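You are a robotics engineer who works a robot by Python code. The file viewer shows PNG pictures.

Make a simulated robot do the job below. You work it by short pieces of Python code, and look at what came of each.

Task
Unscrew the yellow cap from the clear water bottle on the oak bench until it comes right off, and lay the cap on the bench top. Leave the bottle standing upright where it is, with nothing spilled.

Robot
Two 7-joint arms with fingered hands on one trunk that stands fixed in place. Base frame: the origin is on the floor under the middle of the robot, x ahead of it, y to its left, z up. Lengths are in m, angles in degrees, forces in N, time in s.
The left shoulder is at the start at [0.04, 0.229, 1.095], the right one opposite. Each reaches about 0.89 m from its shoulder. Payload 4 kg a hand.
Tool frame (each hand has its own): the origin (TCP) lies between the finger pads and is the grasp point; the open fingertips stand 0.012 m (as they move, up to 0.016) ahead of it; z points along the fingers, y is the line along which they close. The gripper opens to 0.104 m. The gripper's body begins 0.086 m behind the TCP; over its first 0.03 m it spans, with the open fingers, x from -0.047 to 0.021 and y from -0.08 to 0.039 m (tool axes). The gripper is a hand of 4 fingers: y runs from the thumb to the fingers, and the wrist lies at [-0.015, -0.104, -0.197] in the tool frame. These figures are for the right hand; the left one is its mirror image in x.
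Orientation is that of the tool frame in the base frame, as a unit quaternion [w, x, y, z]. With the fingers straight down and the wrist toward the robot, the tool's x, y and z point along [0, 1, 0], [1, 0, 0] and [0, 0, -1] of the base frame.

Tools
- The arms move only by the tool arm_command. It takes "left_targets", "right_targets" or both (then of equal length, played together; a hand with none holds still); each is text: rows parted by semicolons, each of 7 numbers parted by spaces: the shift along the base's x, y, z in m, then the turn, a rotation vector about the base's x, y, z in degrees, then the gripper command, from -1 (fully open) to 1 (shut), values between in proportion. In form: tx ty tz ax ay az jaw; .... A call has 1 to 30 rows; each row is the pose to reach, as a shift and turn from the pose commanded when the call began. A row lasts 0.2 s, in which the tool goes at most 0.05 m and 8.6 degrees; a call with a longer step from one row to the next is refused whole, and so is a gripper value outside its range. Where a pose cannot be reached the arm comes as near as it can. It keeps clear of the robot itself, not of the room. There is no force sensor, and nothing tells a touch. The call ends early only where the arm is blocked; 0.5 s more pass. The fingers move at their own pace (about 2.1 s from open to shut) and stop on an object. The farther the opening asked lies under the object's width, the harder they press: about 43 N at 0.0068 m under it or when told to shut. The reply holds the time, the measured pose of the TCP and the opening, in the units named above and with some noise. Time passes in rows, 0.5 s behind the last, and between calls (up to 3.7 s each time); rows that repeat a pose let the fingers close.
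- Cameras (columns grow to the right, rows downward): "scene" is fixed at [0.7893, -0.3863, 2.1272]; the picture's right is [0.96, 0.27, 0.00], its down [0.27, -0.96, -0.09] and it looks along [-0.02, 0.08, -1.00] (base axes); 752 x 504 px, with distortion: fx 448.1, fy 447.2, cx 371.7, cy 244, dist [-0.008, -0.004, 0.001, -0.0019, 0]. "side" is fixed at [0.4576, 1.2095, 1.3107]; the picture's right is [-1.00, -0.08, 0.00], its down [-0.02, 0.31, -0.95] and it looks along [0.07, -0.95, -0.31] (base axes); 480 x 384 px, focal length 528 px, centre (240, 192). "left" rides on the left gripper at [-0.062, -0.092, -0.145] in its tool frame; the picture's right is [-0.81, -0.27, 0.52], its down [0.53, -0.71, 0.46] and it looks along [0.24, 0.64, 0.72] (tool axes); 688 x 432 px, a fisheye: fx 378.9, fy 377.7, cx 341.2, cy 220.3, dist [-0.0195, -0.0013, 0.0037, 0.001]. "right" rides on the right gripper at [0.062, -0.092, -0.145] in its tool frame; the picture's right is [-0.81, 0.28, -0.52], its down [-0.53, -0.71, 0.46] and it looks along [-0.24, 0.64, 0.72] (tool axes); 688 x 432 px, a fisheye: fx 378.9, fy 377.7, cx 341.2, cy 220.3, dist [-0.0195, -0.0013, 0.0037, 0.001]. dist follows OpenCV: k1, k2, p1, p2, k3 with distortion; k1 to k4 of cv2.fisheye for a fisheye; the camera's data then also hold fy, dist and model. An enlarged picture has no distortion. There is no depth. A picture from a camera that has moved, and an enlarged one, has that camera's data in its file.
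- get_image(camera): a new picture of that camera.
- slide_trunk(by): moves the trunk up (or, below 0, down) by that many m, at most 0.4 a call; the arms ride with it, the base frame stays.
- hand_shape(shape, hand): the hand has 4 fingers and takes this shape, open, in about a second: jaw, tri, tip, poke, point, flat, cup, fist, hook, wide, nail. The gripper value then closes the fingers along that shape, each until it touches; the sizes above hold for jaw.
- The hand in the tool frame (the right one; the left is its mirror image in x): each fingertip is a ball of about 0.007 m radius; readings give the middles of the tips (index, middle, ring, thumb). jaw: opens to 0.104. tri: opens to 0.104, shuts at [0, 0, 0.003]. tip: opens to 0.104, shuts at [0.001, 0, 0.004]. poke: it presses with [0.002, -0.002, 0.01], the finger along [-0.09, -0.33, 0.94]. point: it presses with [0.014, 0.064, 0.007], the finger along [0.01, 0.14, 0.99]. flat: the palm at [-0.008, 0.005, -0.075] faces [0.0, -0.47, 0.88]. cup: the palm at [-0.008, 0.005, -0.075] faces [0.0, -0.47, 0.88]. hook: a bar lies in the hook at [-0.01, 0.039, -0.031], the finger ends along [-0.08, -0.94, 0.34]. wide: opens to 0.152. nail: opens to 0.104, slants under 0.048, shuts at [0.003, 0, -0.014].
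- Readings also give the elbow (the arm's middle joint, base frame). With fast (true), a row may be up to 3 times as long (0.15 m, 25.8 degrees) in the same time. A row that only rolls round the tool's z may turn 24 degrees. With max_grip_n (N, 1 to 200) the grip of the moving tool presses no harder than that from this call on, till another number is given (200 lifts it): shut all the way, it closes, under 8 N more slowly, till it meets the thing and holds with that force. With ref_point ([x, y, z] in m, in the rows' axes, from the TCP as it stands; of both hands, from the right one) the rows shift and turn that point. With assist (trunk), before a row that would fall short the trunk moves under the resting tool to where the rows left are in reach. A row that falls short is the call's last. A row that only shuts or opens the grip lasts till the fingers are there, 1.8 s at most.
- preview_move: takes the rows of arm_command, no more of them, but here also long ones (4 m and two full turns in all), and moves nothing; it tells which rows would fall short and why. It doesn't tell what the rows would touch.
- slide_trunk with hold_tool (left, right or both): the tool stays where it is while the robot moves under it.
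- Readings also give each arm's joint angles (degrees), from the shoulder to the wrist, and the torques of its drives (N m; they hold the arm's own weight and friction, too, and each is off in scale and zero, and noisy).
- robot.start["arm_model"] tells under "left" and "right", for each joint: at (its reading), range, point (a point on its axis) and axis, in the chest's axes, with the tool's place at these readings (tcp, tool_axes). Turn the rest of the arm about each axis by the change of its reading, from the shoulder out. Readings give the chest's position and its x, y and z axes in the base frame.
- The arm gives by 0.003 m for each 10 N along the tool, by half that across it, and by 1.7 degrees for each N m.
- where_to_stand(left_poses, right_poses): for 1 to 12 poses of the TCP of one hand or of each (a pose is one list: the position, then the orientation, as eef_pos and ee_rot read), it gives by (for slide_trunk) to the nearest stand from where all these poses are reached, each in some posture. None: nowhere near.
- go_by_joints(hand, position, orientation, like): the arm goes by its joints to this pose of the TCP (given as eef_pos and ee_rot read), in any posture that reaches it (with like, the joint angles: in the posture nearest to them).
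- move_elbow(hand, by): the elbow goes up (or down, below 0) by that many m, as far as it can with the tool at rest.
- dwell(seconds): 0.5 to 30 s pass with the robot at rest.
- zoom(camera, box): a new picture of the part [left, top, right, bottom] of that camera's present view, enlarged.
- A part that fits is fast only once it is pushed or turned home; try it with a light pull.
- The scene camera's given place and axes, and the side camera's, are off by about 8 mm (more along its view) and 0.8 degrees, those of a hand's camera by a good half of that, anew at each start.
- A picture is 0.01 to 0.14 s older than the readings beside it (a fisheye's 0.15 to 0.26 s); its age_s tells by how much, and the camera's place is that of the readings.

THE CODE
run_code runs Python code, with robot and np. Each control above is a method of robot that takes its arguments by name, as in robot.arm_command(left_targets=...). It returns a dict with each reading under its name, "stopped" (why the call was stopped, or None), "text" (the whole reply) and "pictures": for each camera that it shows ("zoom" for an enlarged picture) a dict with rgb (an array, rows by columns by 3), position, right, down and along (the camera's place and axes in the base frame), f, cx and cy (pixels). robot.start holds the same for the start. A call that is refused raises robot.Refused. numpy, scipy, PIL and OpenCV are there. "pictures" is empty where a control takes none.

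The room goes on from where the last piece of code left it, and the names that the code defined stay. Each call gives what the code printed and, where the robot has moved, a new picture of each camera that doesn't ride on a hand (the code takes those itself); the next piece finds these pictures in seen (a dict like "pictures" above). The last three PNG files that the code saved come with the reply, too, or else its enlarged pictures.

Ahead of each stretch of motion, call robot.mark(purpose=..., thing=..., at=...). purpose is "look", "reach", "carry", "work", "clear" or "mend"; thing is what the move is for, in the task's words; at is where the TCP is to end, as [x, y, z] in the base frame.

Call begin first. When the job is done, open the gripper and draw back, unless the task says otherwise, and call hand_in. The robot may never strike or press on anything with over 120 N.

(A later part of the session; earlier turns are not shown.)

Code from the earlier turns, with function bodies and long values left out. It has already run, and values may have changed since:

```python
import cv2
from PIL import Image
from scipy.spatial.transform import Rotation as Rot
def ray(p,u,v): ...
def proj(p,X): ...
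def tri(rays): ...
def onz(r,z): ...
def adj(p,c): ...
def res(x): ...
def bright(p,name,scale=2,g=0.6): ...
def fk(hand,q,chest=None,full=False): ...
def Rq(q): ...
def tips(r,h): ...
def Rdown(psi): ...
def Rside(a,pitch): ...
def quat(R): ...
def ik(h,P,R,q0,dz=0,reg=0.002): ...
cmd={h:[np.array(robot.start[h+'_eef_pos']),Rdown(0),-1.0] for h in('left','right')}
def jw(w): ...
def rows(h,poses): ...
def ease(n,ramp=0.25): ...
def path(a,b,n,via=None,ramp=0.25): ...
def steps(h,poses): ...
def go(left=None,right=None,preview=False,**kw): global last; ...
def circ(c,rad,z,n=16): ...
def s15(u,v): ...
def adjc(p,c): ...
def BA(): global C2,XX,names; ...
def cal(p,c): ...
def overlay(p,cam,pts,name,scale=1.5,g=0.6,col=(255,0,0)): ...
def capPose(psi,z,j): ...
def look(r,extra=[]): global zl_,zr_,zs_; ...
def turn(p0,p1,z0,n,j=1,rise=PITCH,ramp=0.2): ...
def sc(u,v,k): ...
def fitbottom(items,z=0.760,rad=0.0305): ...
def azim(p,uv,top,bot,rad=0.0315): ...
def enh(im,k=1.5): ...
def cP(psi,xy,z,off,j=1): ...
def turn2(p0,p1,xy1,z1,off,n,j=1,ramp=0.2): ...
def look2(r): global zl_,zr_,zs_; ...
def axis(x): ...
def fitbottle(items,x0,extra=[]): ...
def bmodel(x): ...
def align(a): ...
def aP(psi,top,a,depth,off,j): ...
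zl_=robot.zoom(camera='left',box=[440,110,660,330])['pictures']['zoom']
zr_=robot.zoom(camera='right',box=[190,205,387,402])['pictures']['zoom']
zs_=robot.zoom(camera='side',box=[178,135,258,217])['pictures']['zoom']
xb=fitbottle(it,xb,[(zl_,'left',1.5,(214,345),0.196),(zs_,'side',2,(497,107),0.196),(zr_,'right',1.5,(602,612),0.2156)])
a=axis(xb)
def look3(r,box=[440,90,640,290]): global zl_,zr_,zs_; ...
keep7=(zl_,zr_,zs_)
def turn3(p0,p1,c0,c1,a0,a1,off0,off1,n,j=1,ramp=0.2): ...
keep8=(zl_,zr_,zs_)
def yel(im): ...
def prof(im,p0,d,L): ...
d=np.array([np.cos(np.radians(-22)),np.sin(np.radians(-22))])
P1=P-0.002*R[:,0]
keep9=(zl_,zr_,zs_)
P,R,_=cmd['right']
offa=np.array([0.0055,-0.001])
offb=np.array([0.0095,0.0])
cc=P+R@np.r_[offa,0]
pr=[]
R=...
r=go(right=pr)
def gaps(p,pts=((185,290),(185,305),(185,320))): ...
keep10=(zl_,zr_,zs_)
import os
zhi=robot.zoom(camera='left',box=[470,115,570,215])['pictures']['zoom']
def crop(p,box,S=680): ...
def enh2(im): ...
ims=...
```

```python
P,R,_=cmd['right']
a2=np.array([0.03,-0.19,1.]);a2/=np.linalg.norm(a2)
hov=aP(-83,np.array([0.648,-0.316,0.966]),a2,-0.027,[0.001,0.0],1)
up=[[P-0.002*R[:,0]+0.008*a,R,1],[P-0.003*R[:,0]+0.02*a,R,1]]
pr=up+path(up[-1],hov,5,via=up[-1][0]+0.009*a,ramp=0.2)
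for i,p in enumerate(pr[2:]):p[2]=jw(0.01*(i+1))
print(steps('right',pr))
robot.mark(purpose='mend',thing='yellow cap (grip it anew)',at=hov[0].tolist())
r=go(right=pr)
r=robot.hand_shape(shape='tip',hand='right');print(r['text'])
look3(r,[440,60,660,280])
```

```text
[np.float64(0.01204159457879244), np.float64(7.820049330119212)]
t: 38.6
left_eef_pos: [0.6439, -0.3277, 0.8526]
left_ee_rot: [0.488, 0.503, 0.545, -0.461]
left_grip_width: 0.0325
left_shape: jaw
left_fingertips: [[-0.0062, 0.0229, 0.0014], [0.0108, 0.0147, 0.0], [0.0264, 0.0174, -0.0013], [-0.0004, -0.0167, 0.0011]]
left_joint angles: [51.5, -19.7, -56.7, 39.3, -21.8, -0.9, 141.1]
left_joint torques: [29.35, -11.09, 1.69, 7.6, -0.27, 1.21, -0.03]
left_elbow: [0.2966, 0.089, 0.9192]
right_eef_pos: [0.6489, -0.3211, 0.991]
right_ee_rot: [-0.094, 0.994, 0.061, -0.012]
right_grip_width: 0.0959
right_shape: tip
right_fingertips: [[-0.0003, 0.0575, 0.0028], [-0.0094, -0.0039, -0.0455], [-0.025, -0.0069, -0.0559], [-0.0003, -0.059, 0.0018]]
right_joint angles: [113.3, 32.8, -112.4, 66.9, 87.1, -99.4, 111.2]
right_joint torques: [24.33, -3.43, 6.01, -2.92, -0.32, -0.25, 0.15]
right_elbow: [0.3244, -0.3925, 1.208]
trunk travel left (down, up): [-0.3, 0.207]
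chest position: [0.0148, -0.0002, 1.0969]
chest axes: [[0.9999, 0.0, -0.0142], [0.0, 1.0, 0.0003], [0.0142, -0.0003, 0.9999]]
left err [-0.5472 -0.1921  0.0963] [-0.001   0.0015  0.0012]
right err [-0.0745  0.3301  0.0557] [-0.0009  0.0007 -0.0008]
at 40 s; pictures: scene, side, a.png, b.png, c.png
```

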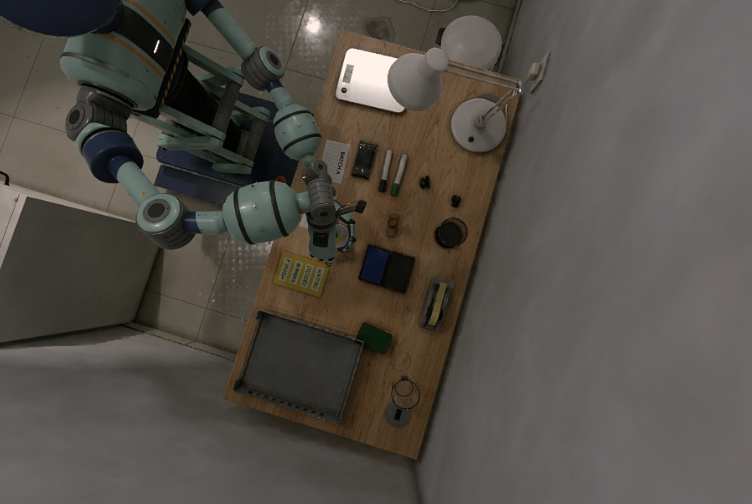

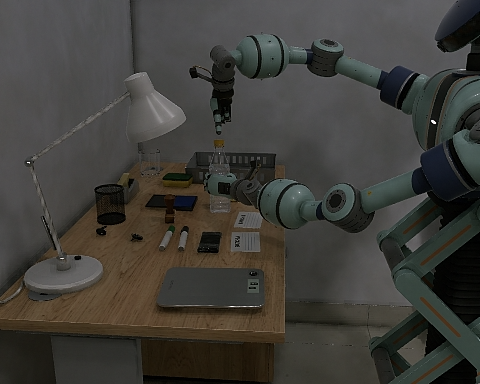

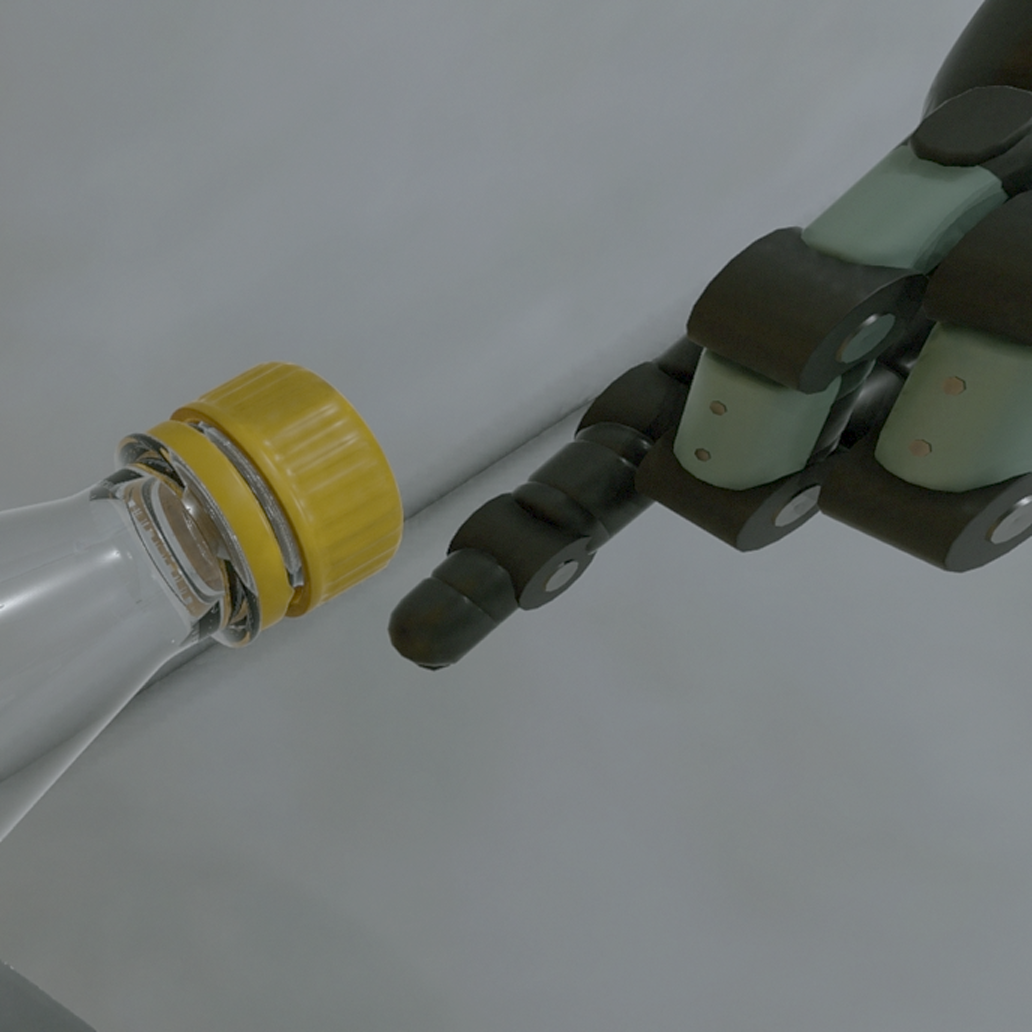

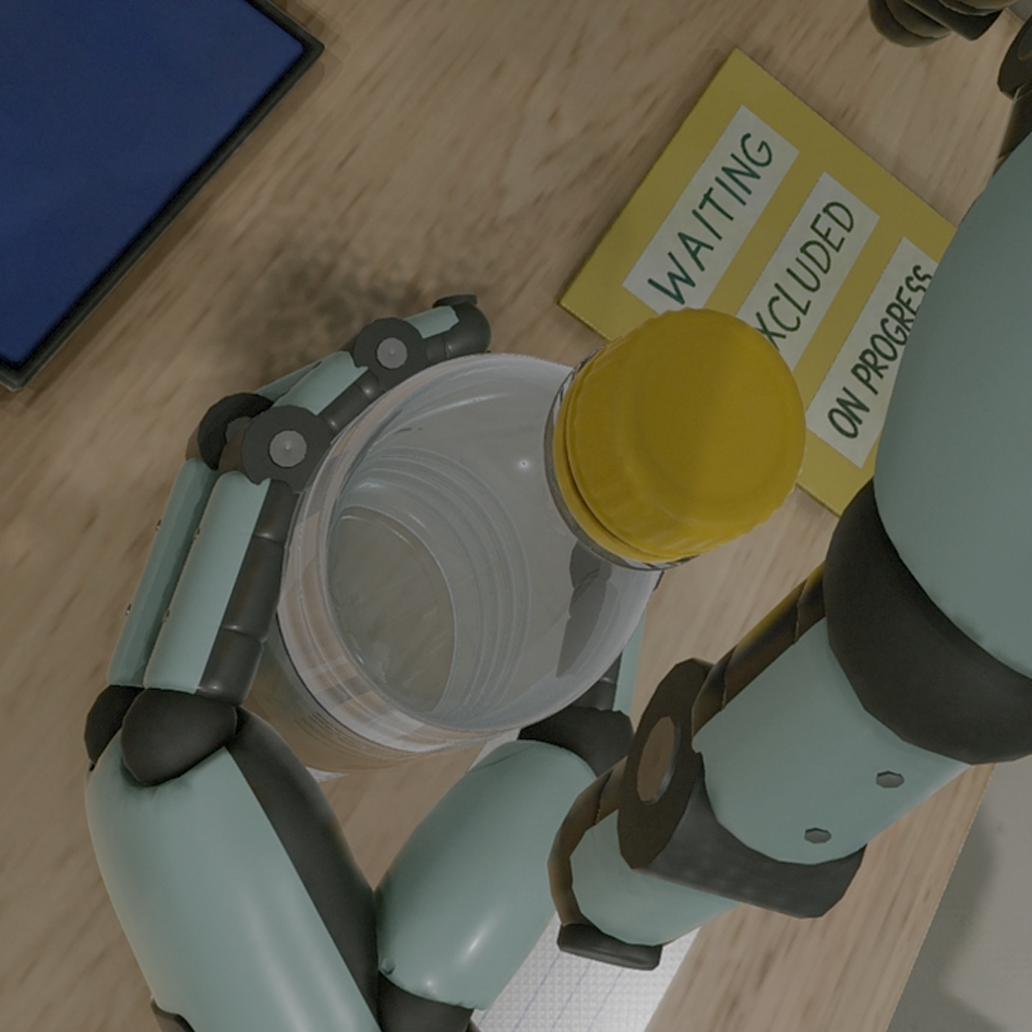

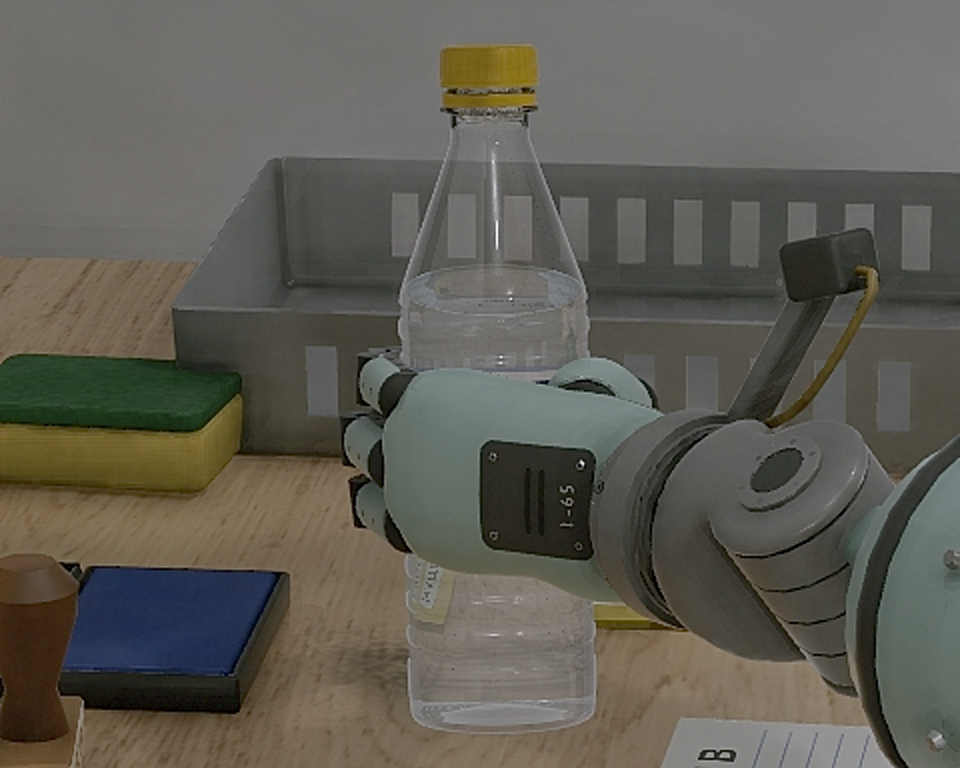

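```python
it=[(zl_,'left',1.5,[(20,508),(70,497),(130,700),(50,803),(220,385),(360,582)]),
(zs_,'side',2,[(409,690),(596,690),(406,610),(595,610),(398,325),(589,325),(430,200),(555,200),(502,731),(440,65),(538,65)]),
(zr_,'right',1.5,[(500,353),(370,400),(279,590),(440,752),(600,672)])]
xb=fitbottle(it,xb,[(zl_,'left',1.5,(188,540),0.196),(zs_,'side',2,(489,108),0.196),(zr_,'right',1.5,(708,420),0.2156)])
a=axis(xb);top=xb[:3]+0.2156*a;print(top)
EO=np.array([0.0012,-0.0004,-0.0006])
g=aP(-83,top+0.0005*a,a,0.0032,[0.0,0.0],jw(0.040))
pr=path([cmd['right'][0],cmd['right'][1],jw(0.096)],g,8,via=g[0]+0.026*a,ramp=0.35)
for i,p in enumerate(pr):p[2]=jw(max(0.040,0.096-0.0095*(i+1)))
print(steps('right',pr))
robot.mark(purpose='reach',thing='yellow cap',at=g[0].tolist())
r=go(right=pr);print(r['text'])
def look4(r):
    global zl_,zr_,zs_
    zl_=robot.zoom(camera='left',box=[440,90,640,290])['pictures']['zoom']
    zr_=robot.zoom(camera='right',box=[260,215,400,355])['pictures']['zoom']
    zs_=robot.zoom(camera='side',box=[190,118,250,166])['pictures']['zoom']
    m=list(tips(r,'right')[[0,3]])
    overlay(zl_,'left',m,'a.png');overlay(zr_,'right',m,'b.png');overlay(zs_,'side',m,'c.png',2)
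    for h in('left','right'):
        print(h,'err',np.degrees((Rq(r[h+'_ee_rot'])*Rot.from_matrix(cmd[h][1]).inv()).as_rotvec()),np.array(r[h+'_eef_pos'])-cmd[h][0])
look4(r)
```

```text
foot [ 0.6412 -0.2725  0.7552] lean x,y [  1.9788 -10.9241] cap mid [ 0.6483 -0.3121  0.9603] lowest 0.7502075450101603 res [ -2.   -2.   -1.5   0.2  -0.    0.6  -0.7  -0.7  -0.7  -1.3  -0.3  -1.5  -0.6  -1.   -0.1   0.5  -0.    0.1   0.6 -17.5   0.2  -1.5  -0.   -0.1
  -0.6  -0.8  -0.3   0.8   2.6   0.8  -1.1]
[ 0.6486 -0.3134  0.9668]
[np.float64(0.007183271979120402), np.float64(0.05848118610288235)]
t: 44.0
left_eef_pos: [0.6439, -0.3278, 0.8526]
left_ee_rot: [0.488, 0.503, 0.545, -0.461]
left_grip_width: 0.0316
left_shape: jaw
left_fingertips: [[-0.0062, 0.0229, 0.0014], [0.0108, 0.0145, 0.001], [0.0271, 0.0163, -0.0035], [-0.0004, -0.0167, 0.0011]]
left_joint angles: [51.5, -19.7, -56.7, 39.3, -21.8, -0.9, 141.1]
left_joint torques: [30.19, -11.65, 2.8, 8.29, -0.1, 1.2, 0.06]
left_elbow: [0.2966, 0.089, 0.9192]
right_eef_pos: [0.6485, -0.3138, 0.9636]
right_ee_rot: [-0.094, 0.994, 0.061, -0.012]
right_grip_width: 0.0419
right_shape: tip
right_fingertips: [[-0.0006, 0.0263, 0.0042], [-0.0087, -0.0037, -0.0474], [-0.025, -0.0068, -0.0546], [-0.0005, -0.0273, 0.0033]]
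right_joint angles: [110.7, 32.9, -112.1, 68.8, 86.1, -97.7, 114.0]
right_joint torques: [24.79, -2.57, 6.17, -2.33, -0.3, -0.29, 0.15]
right_elbow: [0.33, -0.3918, 1.1924]
right joints allow a turn about the tool's z of: [40.0, -160.0]
trunk travel left (down, up): [-0.3, 0.207]
chest position: [0.0148, -0.0002, 1.0969]
chest axes: [[0.9999, 0.0, -0.0143], [0.0, 1.0, 0.0003], [0.0143, -0.0003, 0.9999]]
left err [-0.5472 -0.1921  0.0963] [-0.001   0.0014  0.0012]
right err [-0.2397  0.0747  0.0347] [-0.0012 -0.0005  0.0001]
at 44 s; pictures: scene, side, a.png, b.png, c.png
```

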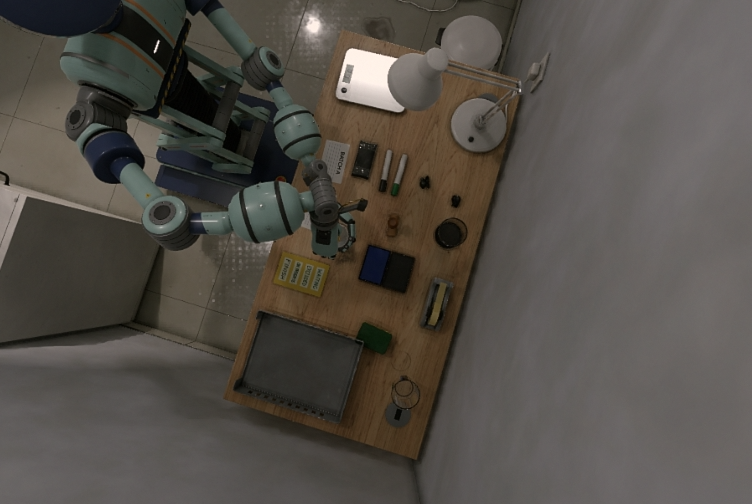

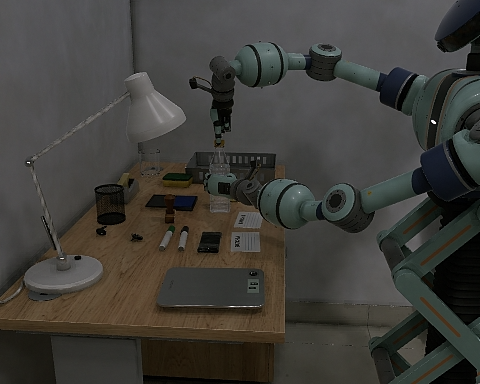

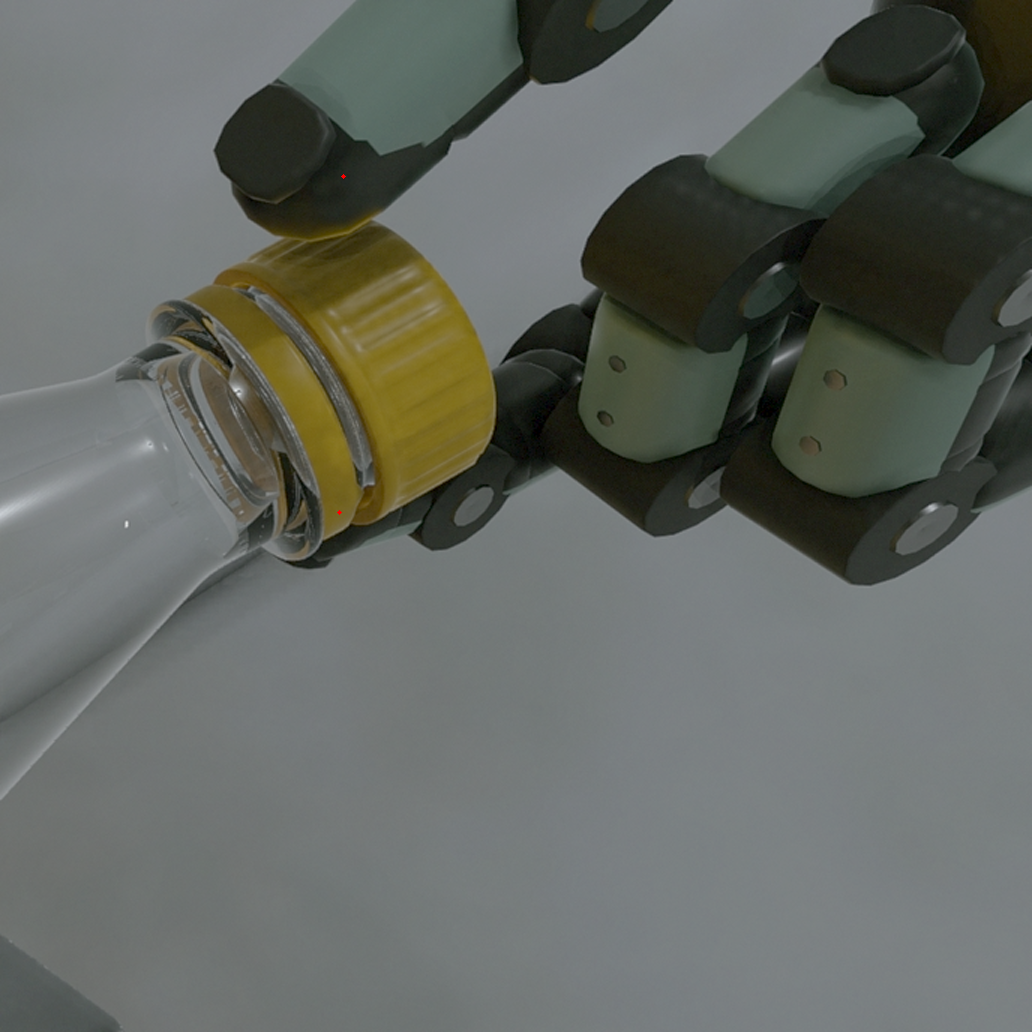

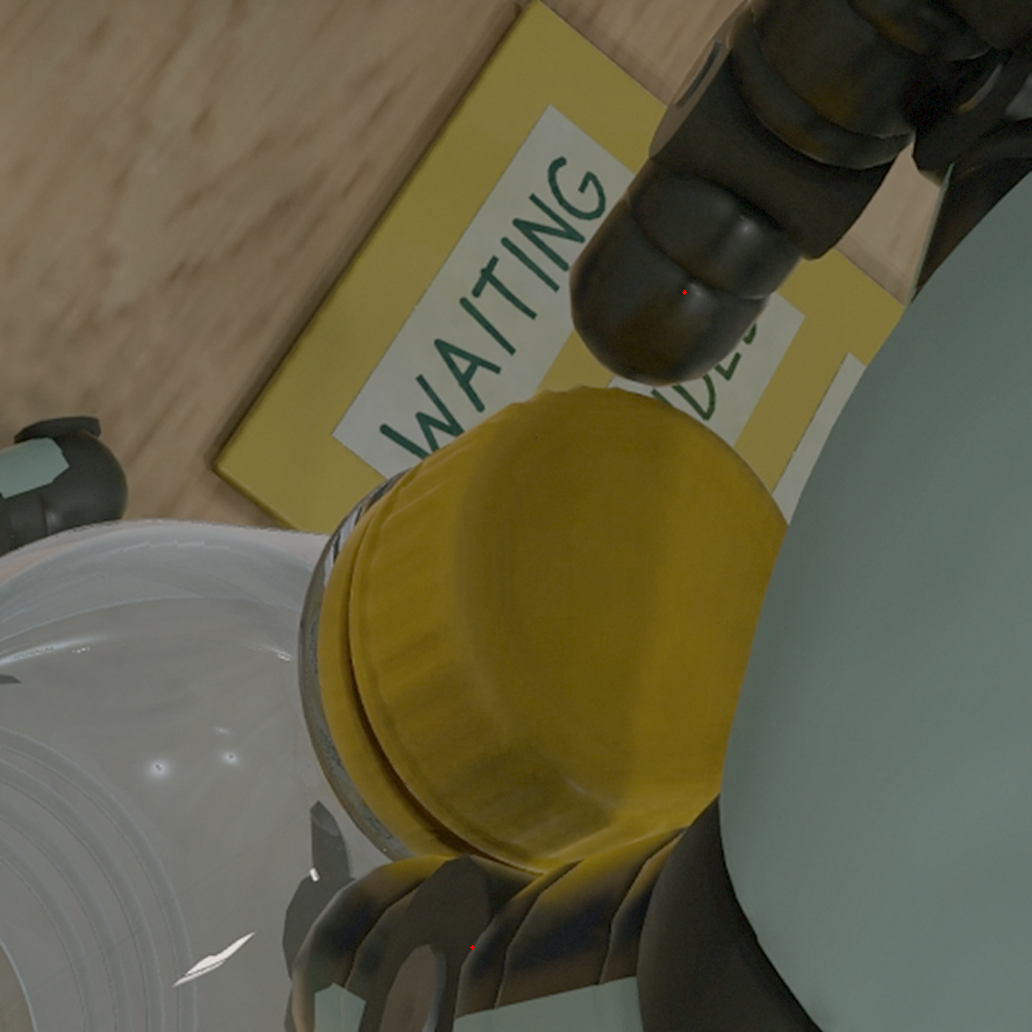

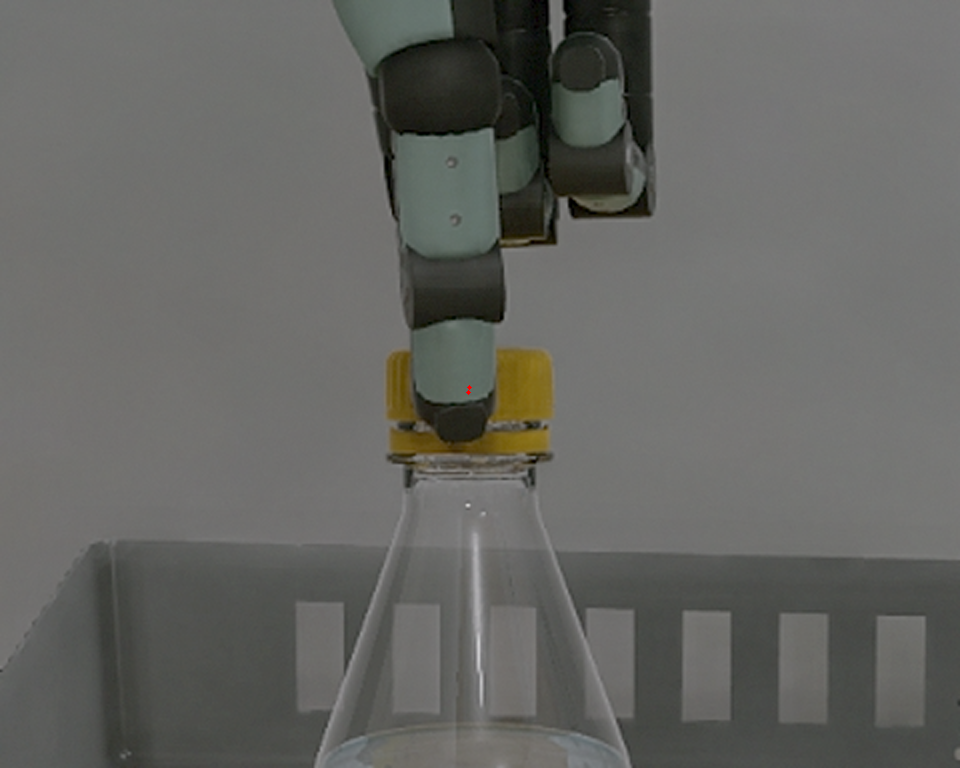

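```python
P,R,j=cmd['right']
P1=P-0.003*R[:,0]-0.001*R[:,2]
r=go(right=[[P1,R,jw(0.036)]]);print(r['right_eef_pos'],r['right_fingertips'],r['right_grip_width'])
look4(r)
```

```text
[0.6458, -0.3142, 0.9669] [[0.001, 0.0231, 0.0029], [-0.0093, -0.0038, -0.0477], [-0.0246, -0.0056, -0.056], [-0.0004, -0.0228, 0.0019]] 0.0343
left err [-0.3791 -0.0112  0.0488] [-0.0011  0.0013  0.0013]
right err [-0.2397  0.0747  0.0347] [-0.0009 -0.0004  0.0024]
at 45 s; pictures: scene, side, a.png, b.png, c.png
```

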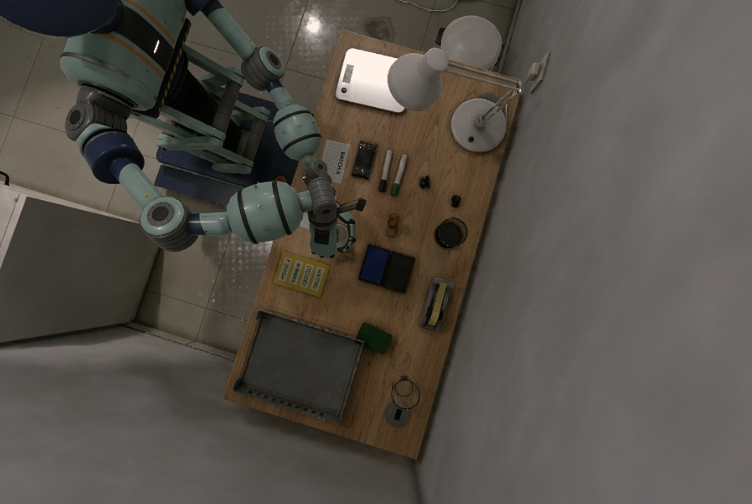

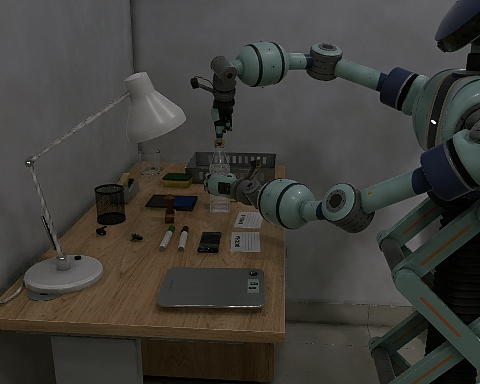

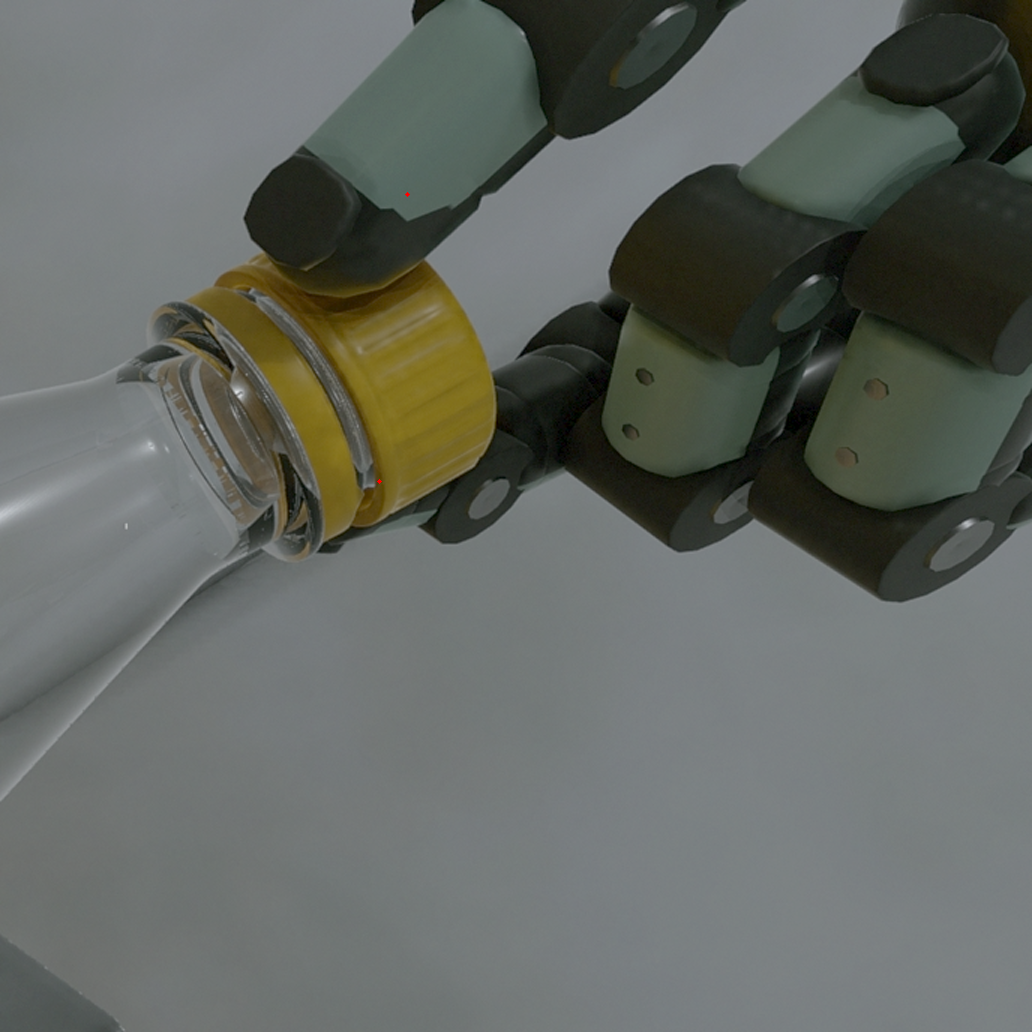

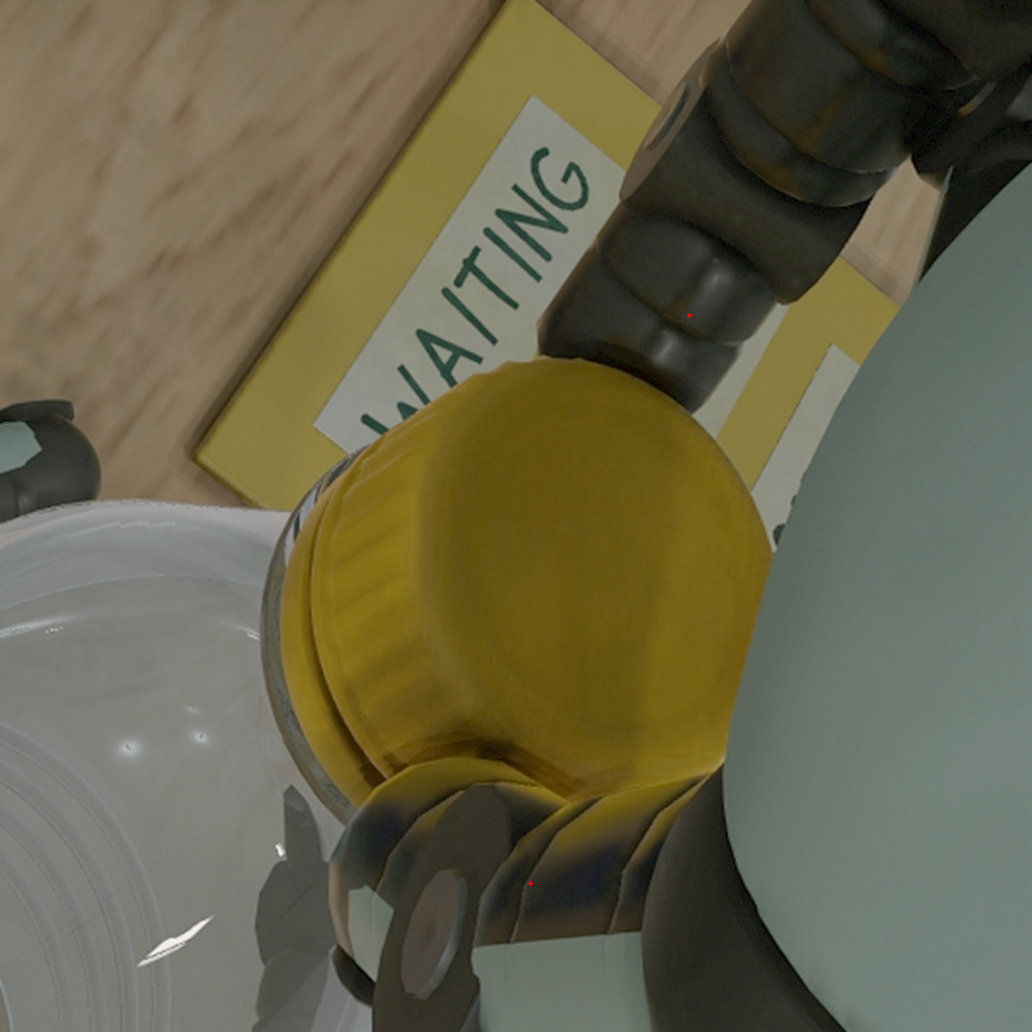

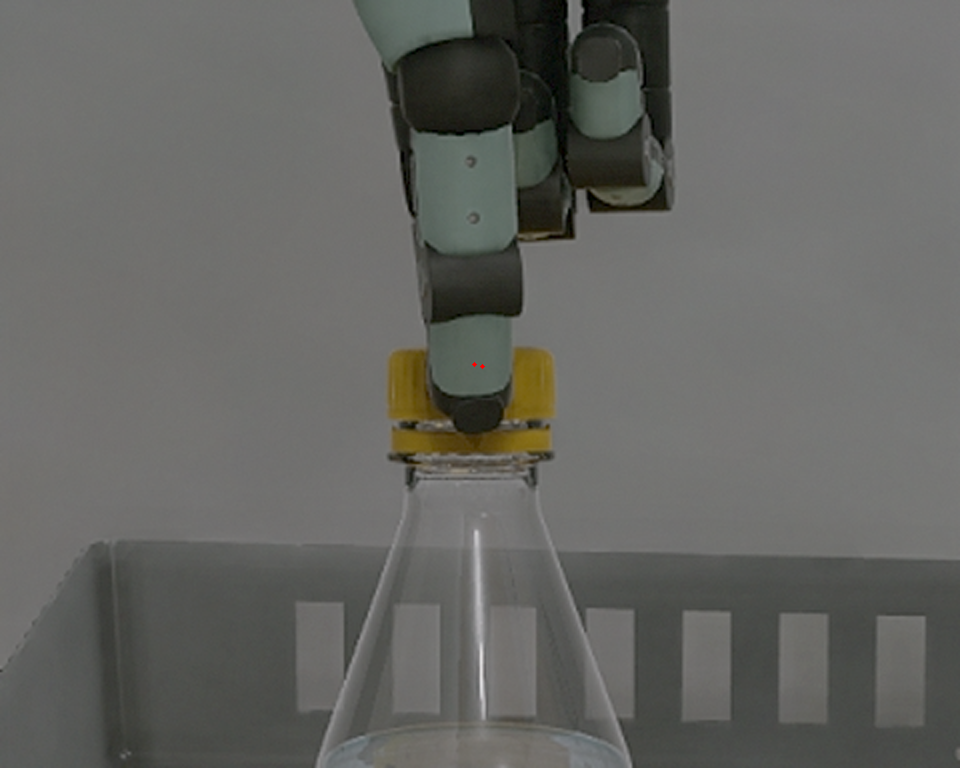

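```python
P,R,j=cmd['right']
r=go(right=[[P,R,1]],max_grip_n=200);print(r['text'])
look4(r);r11=r;keep11=(zl_,zr_,zs_)
```

```text
t: 45.8
left_eef_pos: [0.6438, -0.3283, 0.8525]
left_ee_rot: [0.487, 0.503, 0.546, -0.46]
left_grip_width: 0.0323
left_shape: jaw
left_fingertips: [[-0.0062, 0.0229, 0.0014], [0.0108, 0.0145, 0.001], [0.0277, 0.0157, -0.0019], [-0.001, -0.0163, 0.0018]]
left_joint angles: [51.8, -19.6, -57.2, 39.2, -21.6, -1.0, 141.4]
left_joint torques: [27.96, -9.77, 2.0, 7.58, -0.13, 1.12, -0.08]
left_elbow: [0.2957, 0.087, 0.9161]
right_eef_pos: [0.6458, -0.3141, 0.9666]
right_ee_rot: [-0.094, 0.994, 0.061, -0.012]
right_grip_width: 0.0264
right_shape: tip
right_fingertips: [[0.0003, 0.0218, 0.0029], [-0.009, -0.0041, -0.0535], [-0.0254, -0.0068, -0.0604], [0.0, -0.0183, 0.002]]
right_joint angles: [111.0, 33.4, -112.1, 69.9, 86.0, -98.0, 114.4]
right_joint torques: [25.02, -2.99, 6.56, -3.02, -0.29, -0.23, 0.13]
right_elbow: [0.327, -0.3926, 1.1936]
right joints allow a turn about the tool's z of: [40.0, -170.0]
trunk travel left (down, up): [-0.3, 0.207]
chest position: [0.0148, -0.0002, 1.0969]
chest axes: [[0.9999, 0.0, -0.0143], [0.0, 1.0, 0.0002], [0.0143, -0.0002, 0.9999]]
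left err [-0.3742 -0.1318  0.157 ] [-0.0011  0.0009  0.0011]
right err [-0.2397  0.0747  0.0347] [-0.0009 -0.0003  0.0021]
at 46 s; pictures: scene, side, a.png, b.png, c.png
```

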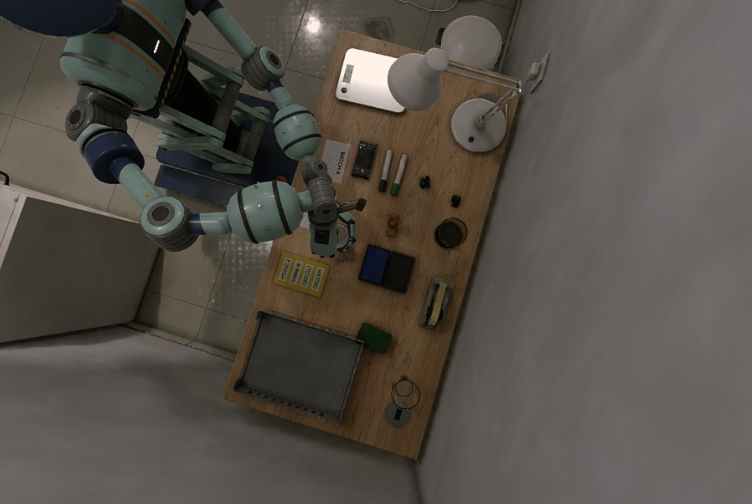

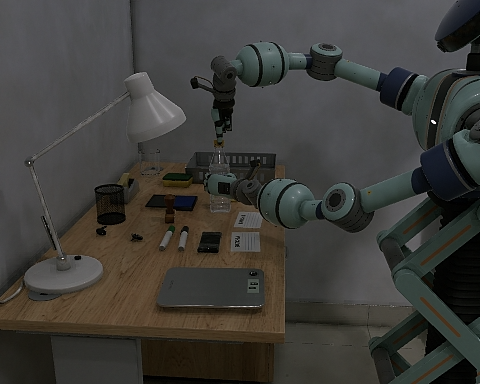

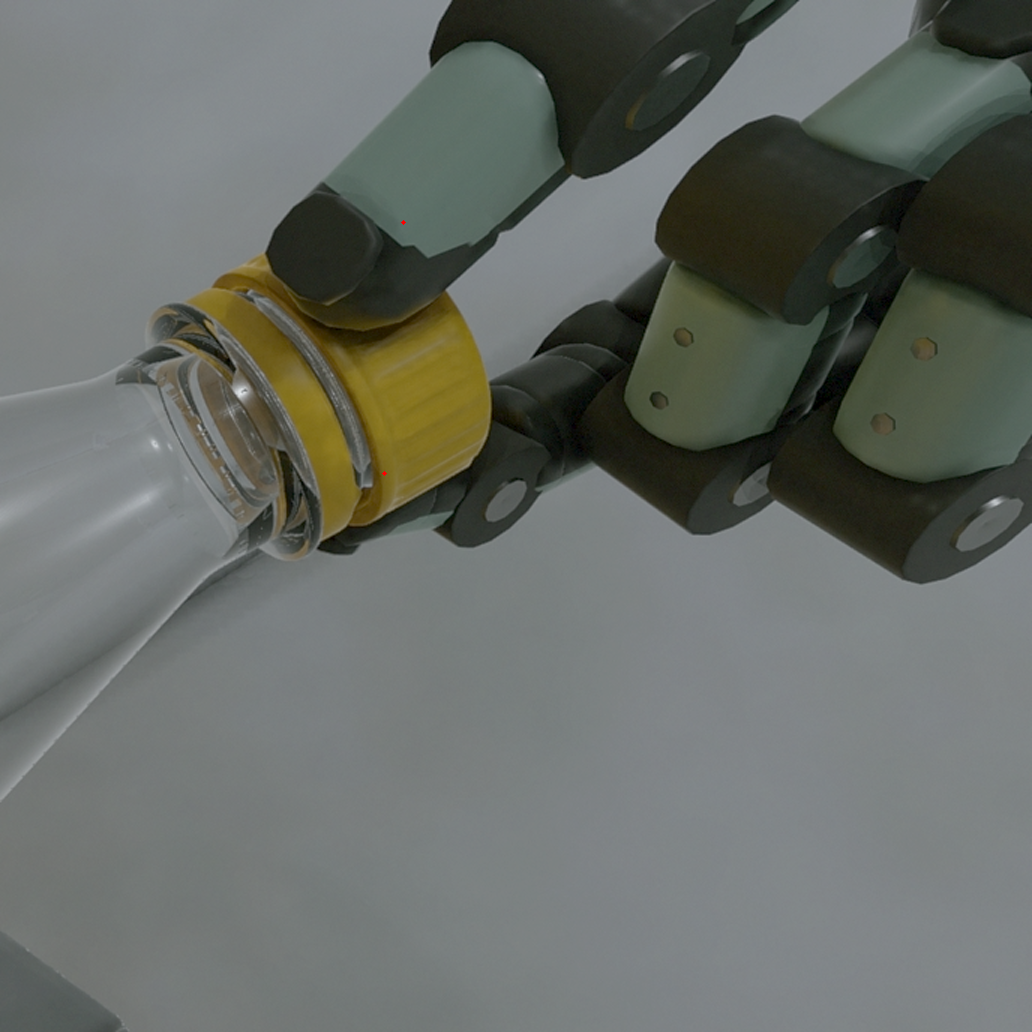

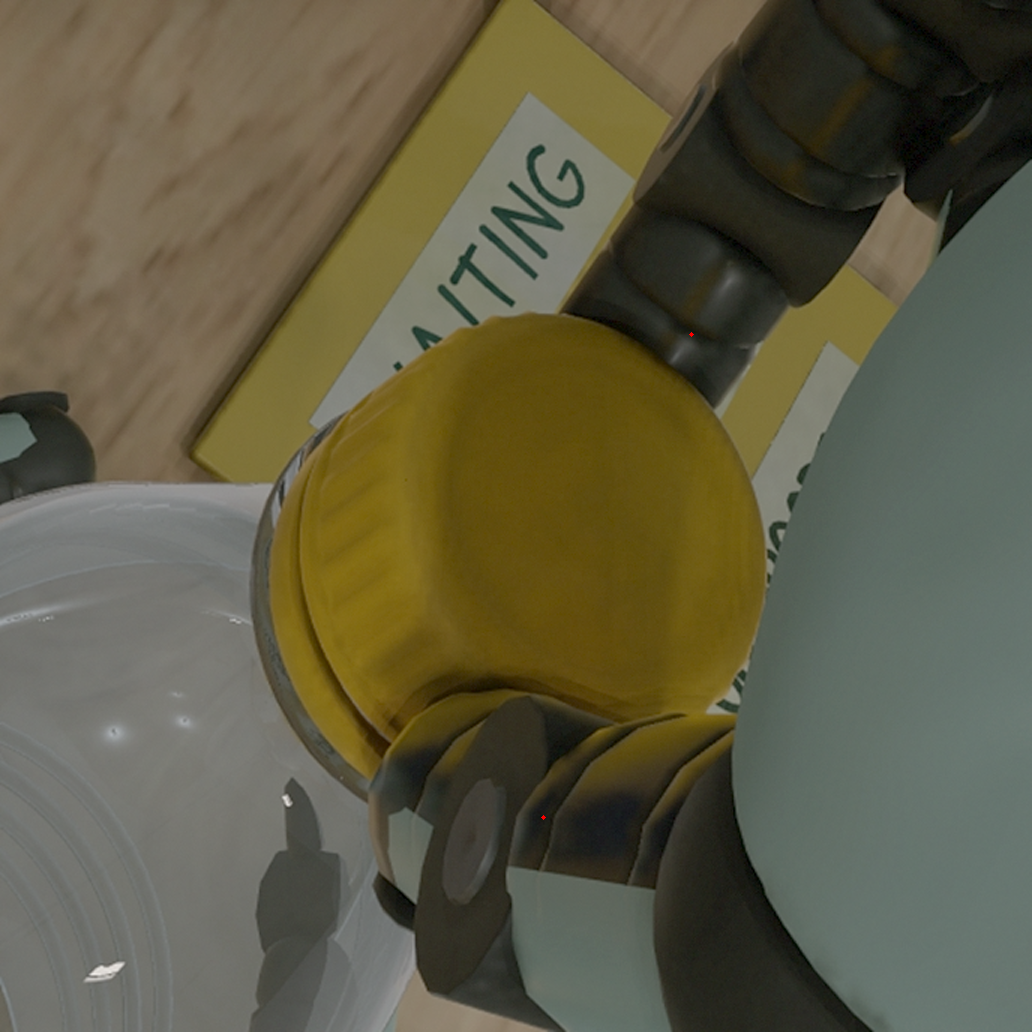

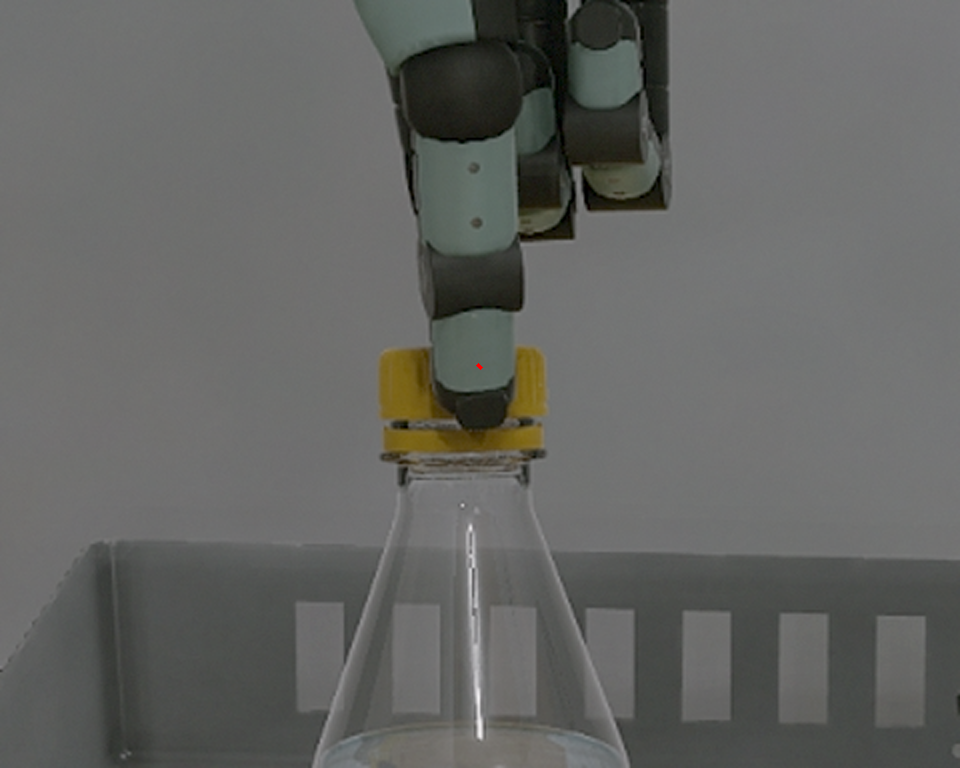

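```python
P,R,j=cmd['right'];psi=-83
def spin(dpsi,n,shift=(0,0,0),off=(0.004,0.001),j=1,ramp=0.25):
    P,R,_=cmd['right'];c=P+R@np.r_[off,0];out=[]
    for s in ease(n,ramp):
        R2=R@Rot.from_euler('z',-dpsi*s,degrees=True).as_matrix()
        out.append([c-R2@np.r_[off,0]+s*(R2@np.array(shift,float)),R2,j])
    return out
robot.mark(purpose='work',thing='yellow cap',at=P.tolist())
r=go(right=[[P,R,1]]*2+spin(20,4));psi+=20;print(r['text'])
look4(r)
```

```text
t: 47.5
left_eef_pos: [0.6442, -0.3284, 0.8527]
left_ee_rot: [0.487, 0.502, 0.549, -0.459]
left_grip_width: 0.0318
left_shape: jaw
left_fingertips: [[-0.0045, 0.0229, 0.0024], [0.0108, 0.0145, 0.001], [0.0273, 0.0145, -0.0025], [-0.0004, -0.0184, 0.0015]]
left_joint angles: [52.0, -19.3, -57.8, 40.1, -21.2, -2.0, 141.8]
left_joint torques: [29.02, -11.05, 2.32, 7.63, -0.18, 1.54, -0.01]
left_elbow: [0.3008, 0.0929, 0.913]
right_eef_pos: [0.6447, -0.3139, 0.9647]
right_ee_rot: [-0.097, 0.968, 0.232, 0.002]
right_grip_width: 0.0289
right_shape: tip
right_fingertips: [[-0.0012, 0.024, 0.0027], [-0.0094, -0.002, -0.0579], [-0.0247, -0.0037, -0.0657], [0.0063, -0.0144, 0.001]]
right_joint angles: [113.5, 40.0, -112.8, 80.2, 82.0, -87.8, 101.5]
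right_joint torques: [23.65, -2.65, 7.07, -3.1, -0.68, 0.4, 0.17]
right_elbow: [0.3019, -0.4287, 1.1957]
right joints allow a turn about the tool's z of: [60.0, -150.0]
trunk travel left (down, up): [-0.3, 0.207]
chest position: [0.0157, -0.0009, 1.094]
chest axes: [[0.9999, 0.0, -0.0143], [0.0, 1.0, 0.0001], [0.0143, -0.0001, 0.9999]]
left err [-0.2089  0.0294  0.4484] [-0.0007  0.0008  0.0013]
right err [-0.0427  0.4222 -0.0033] [-0.0021  0.0013  0.0004]
at 47 s; pictures: scene, side, a.png, b.png, c.png
```

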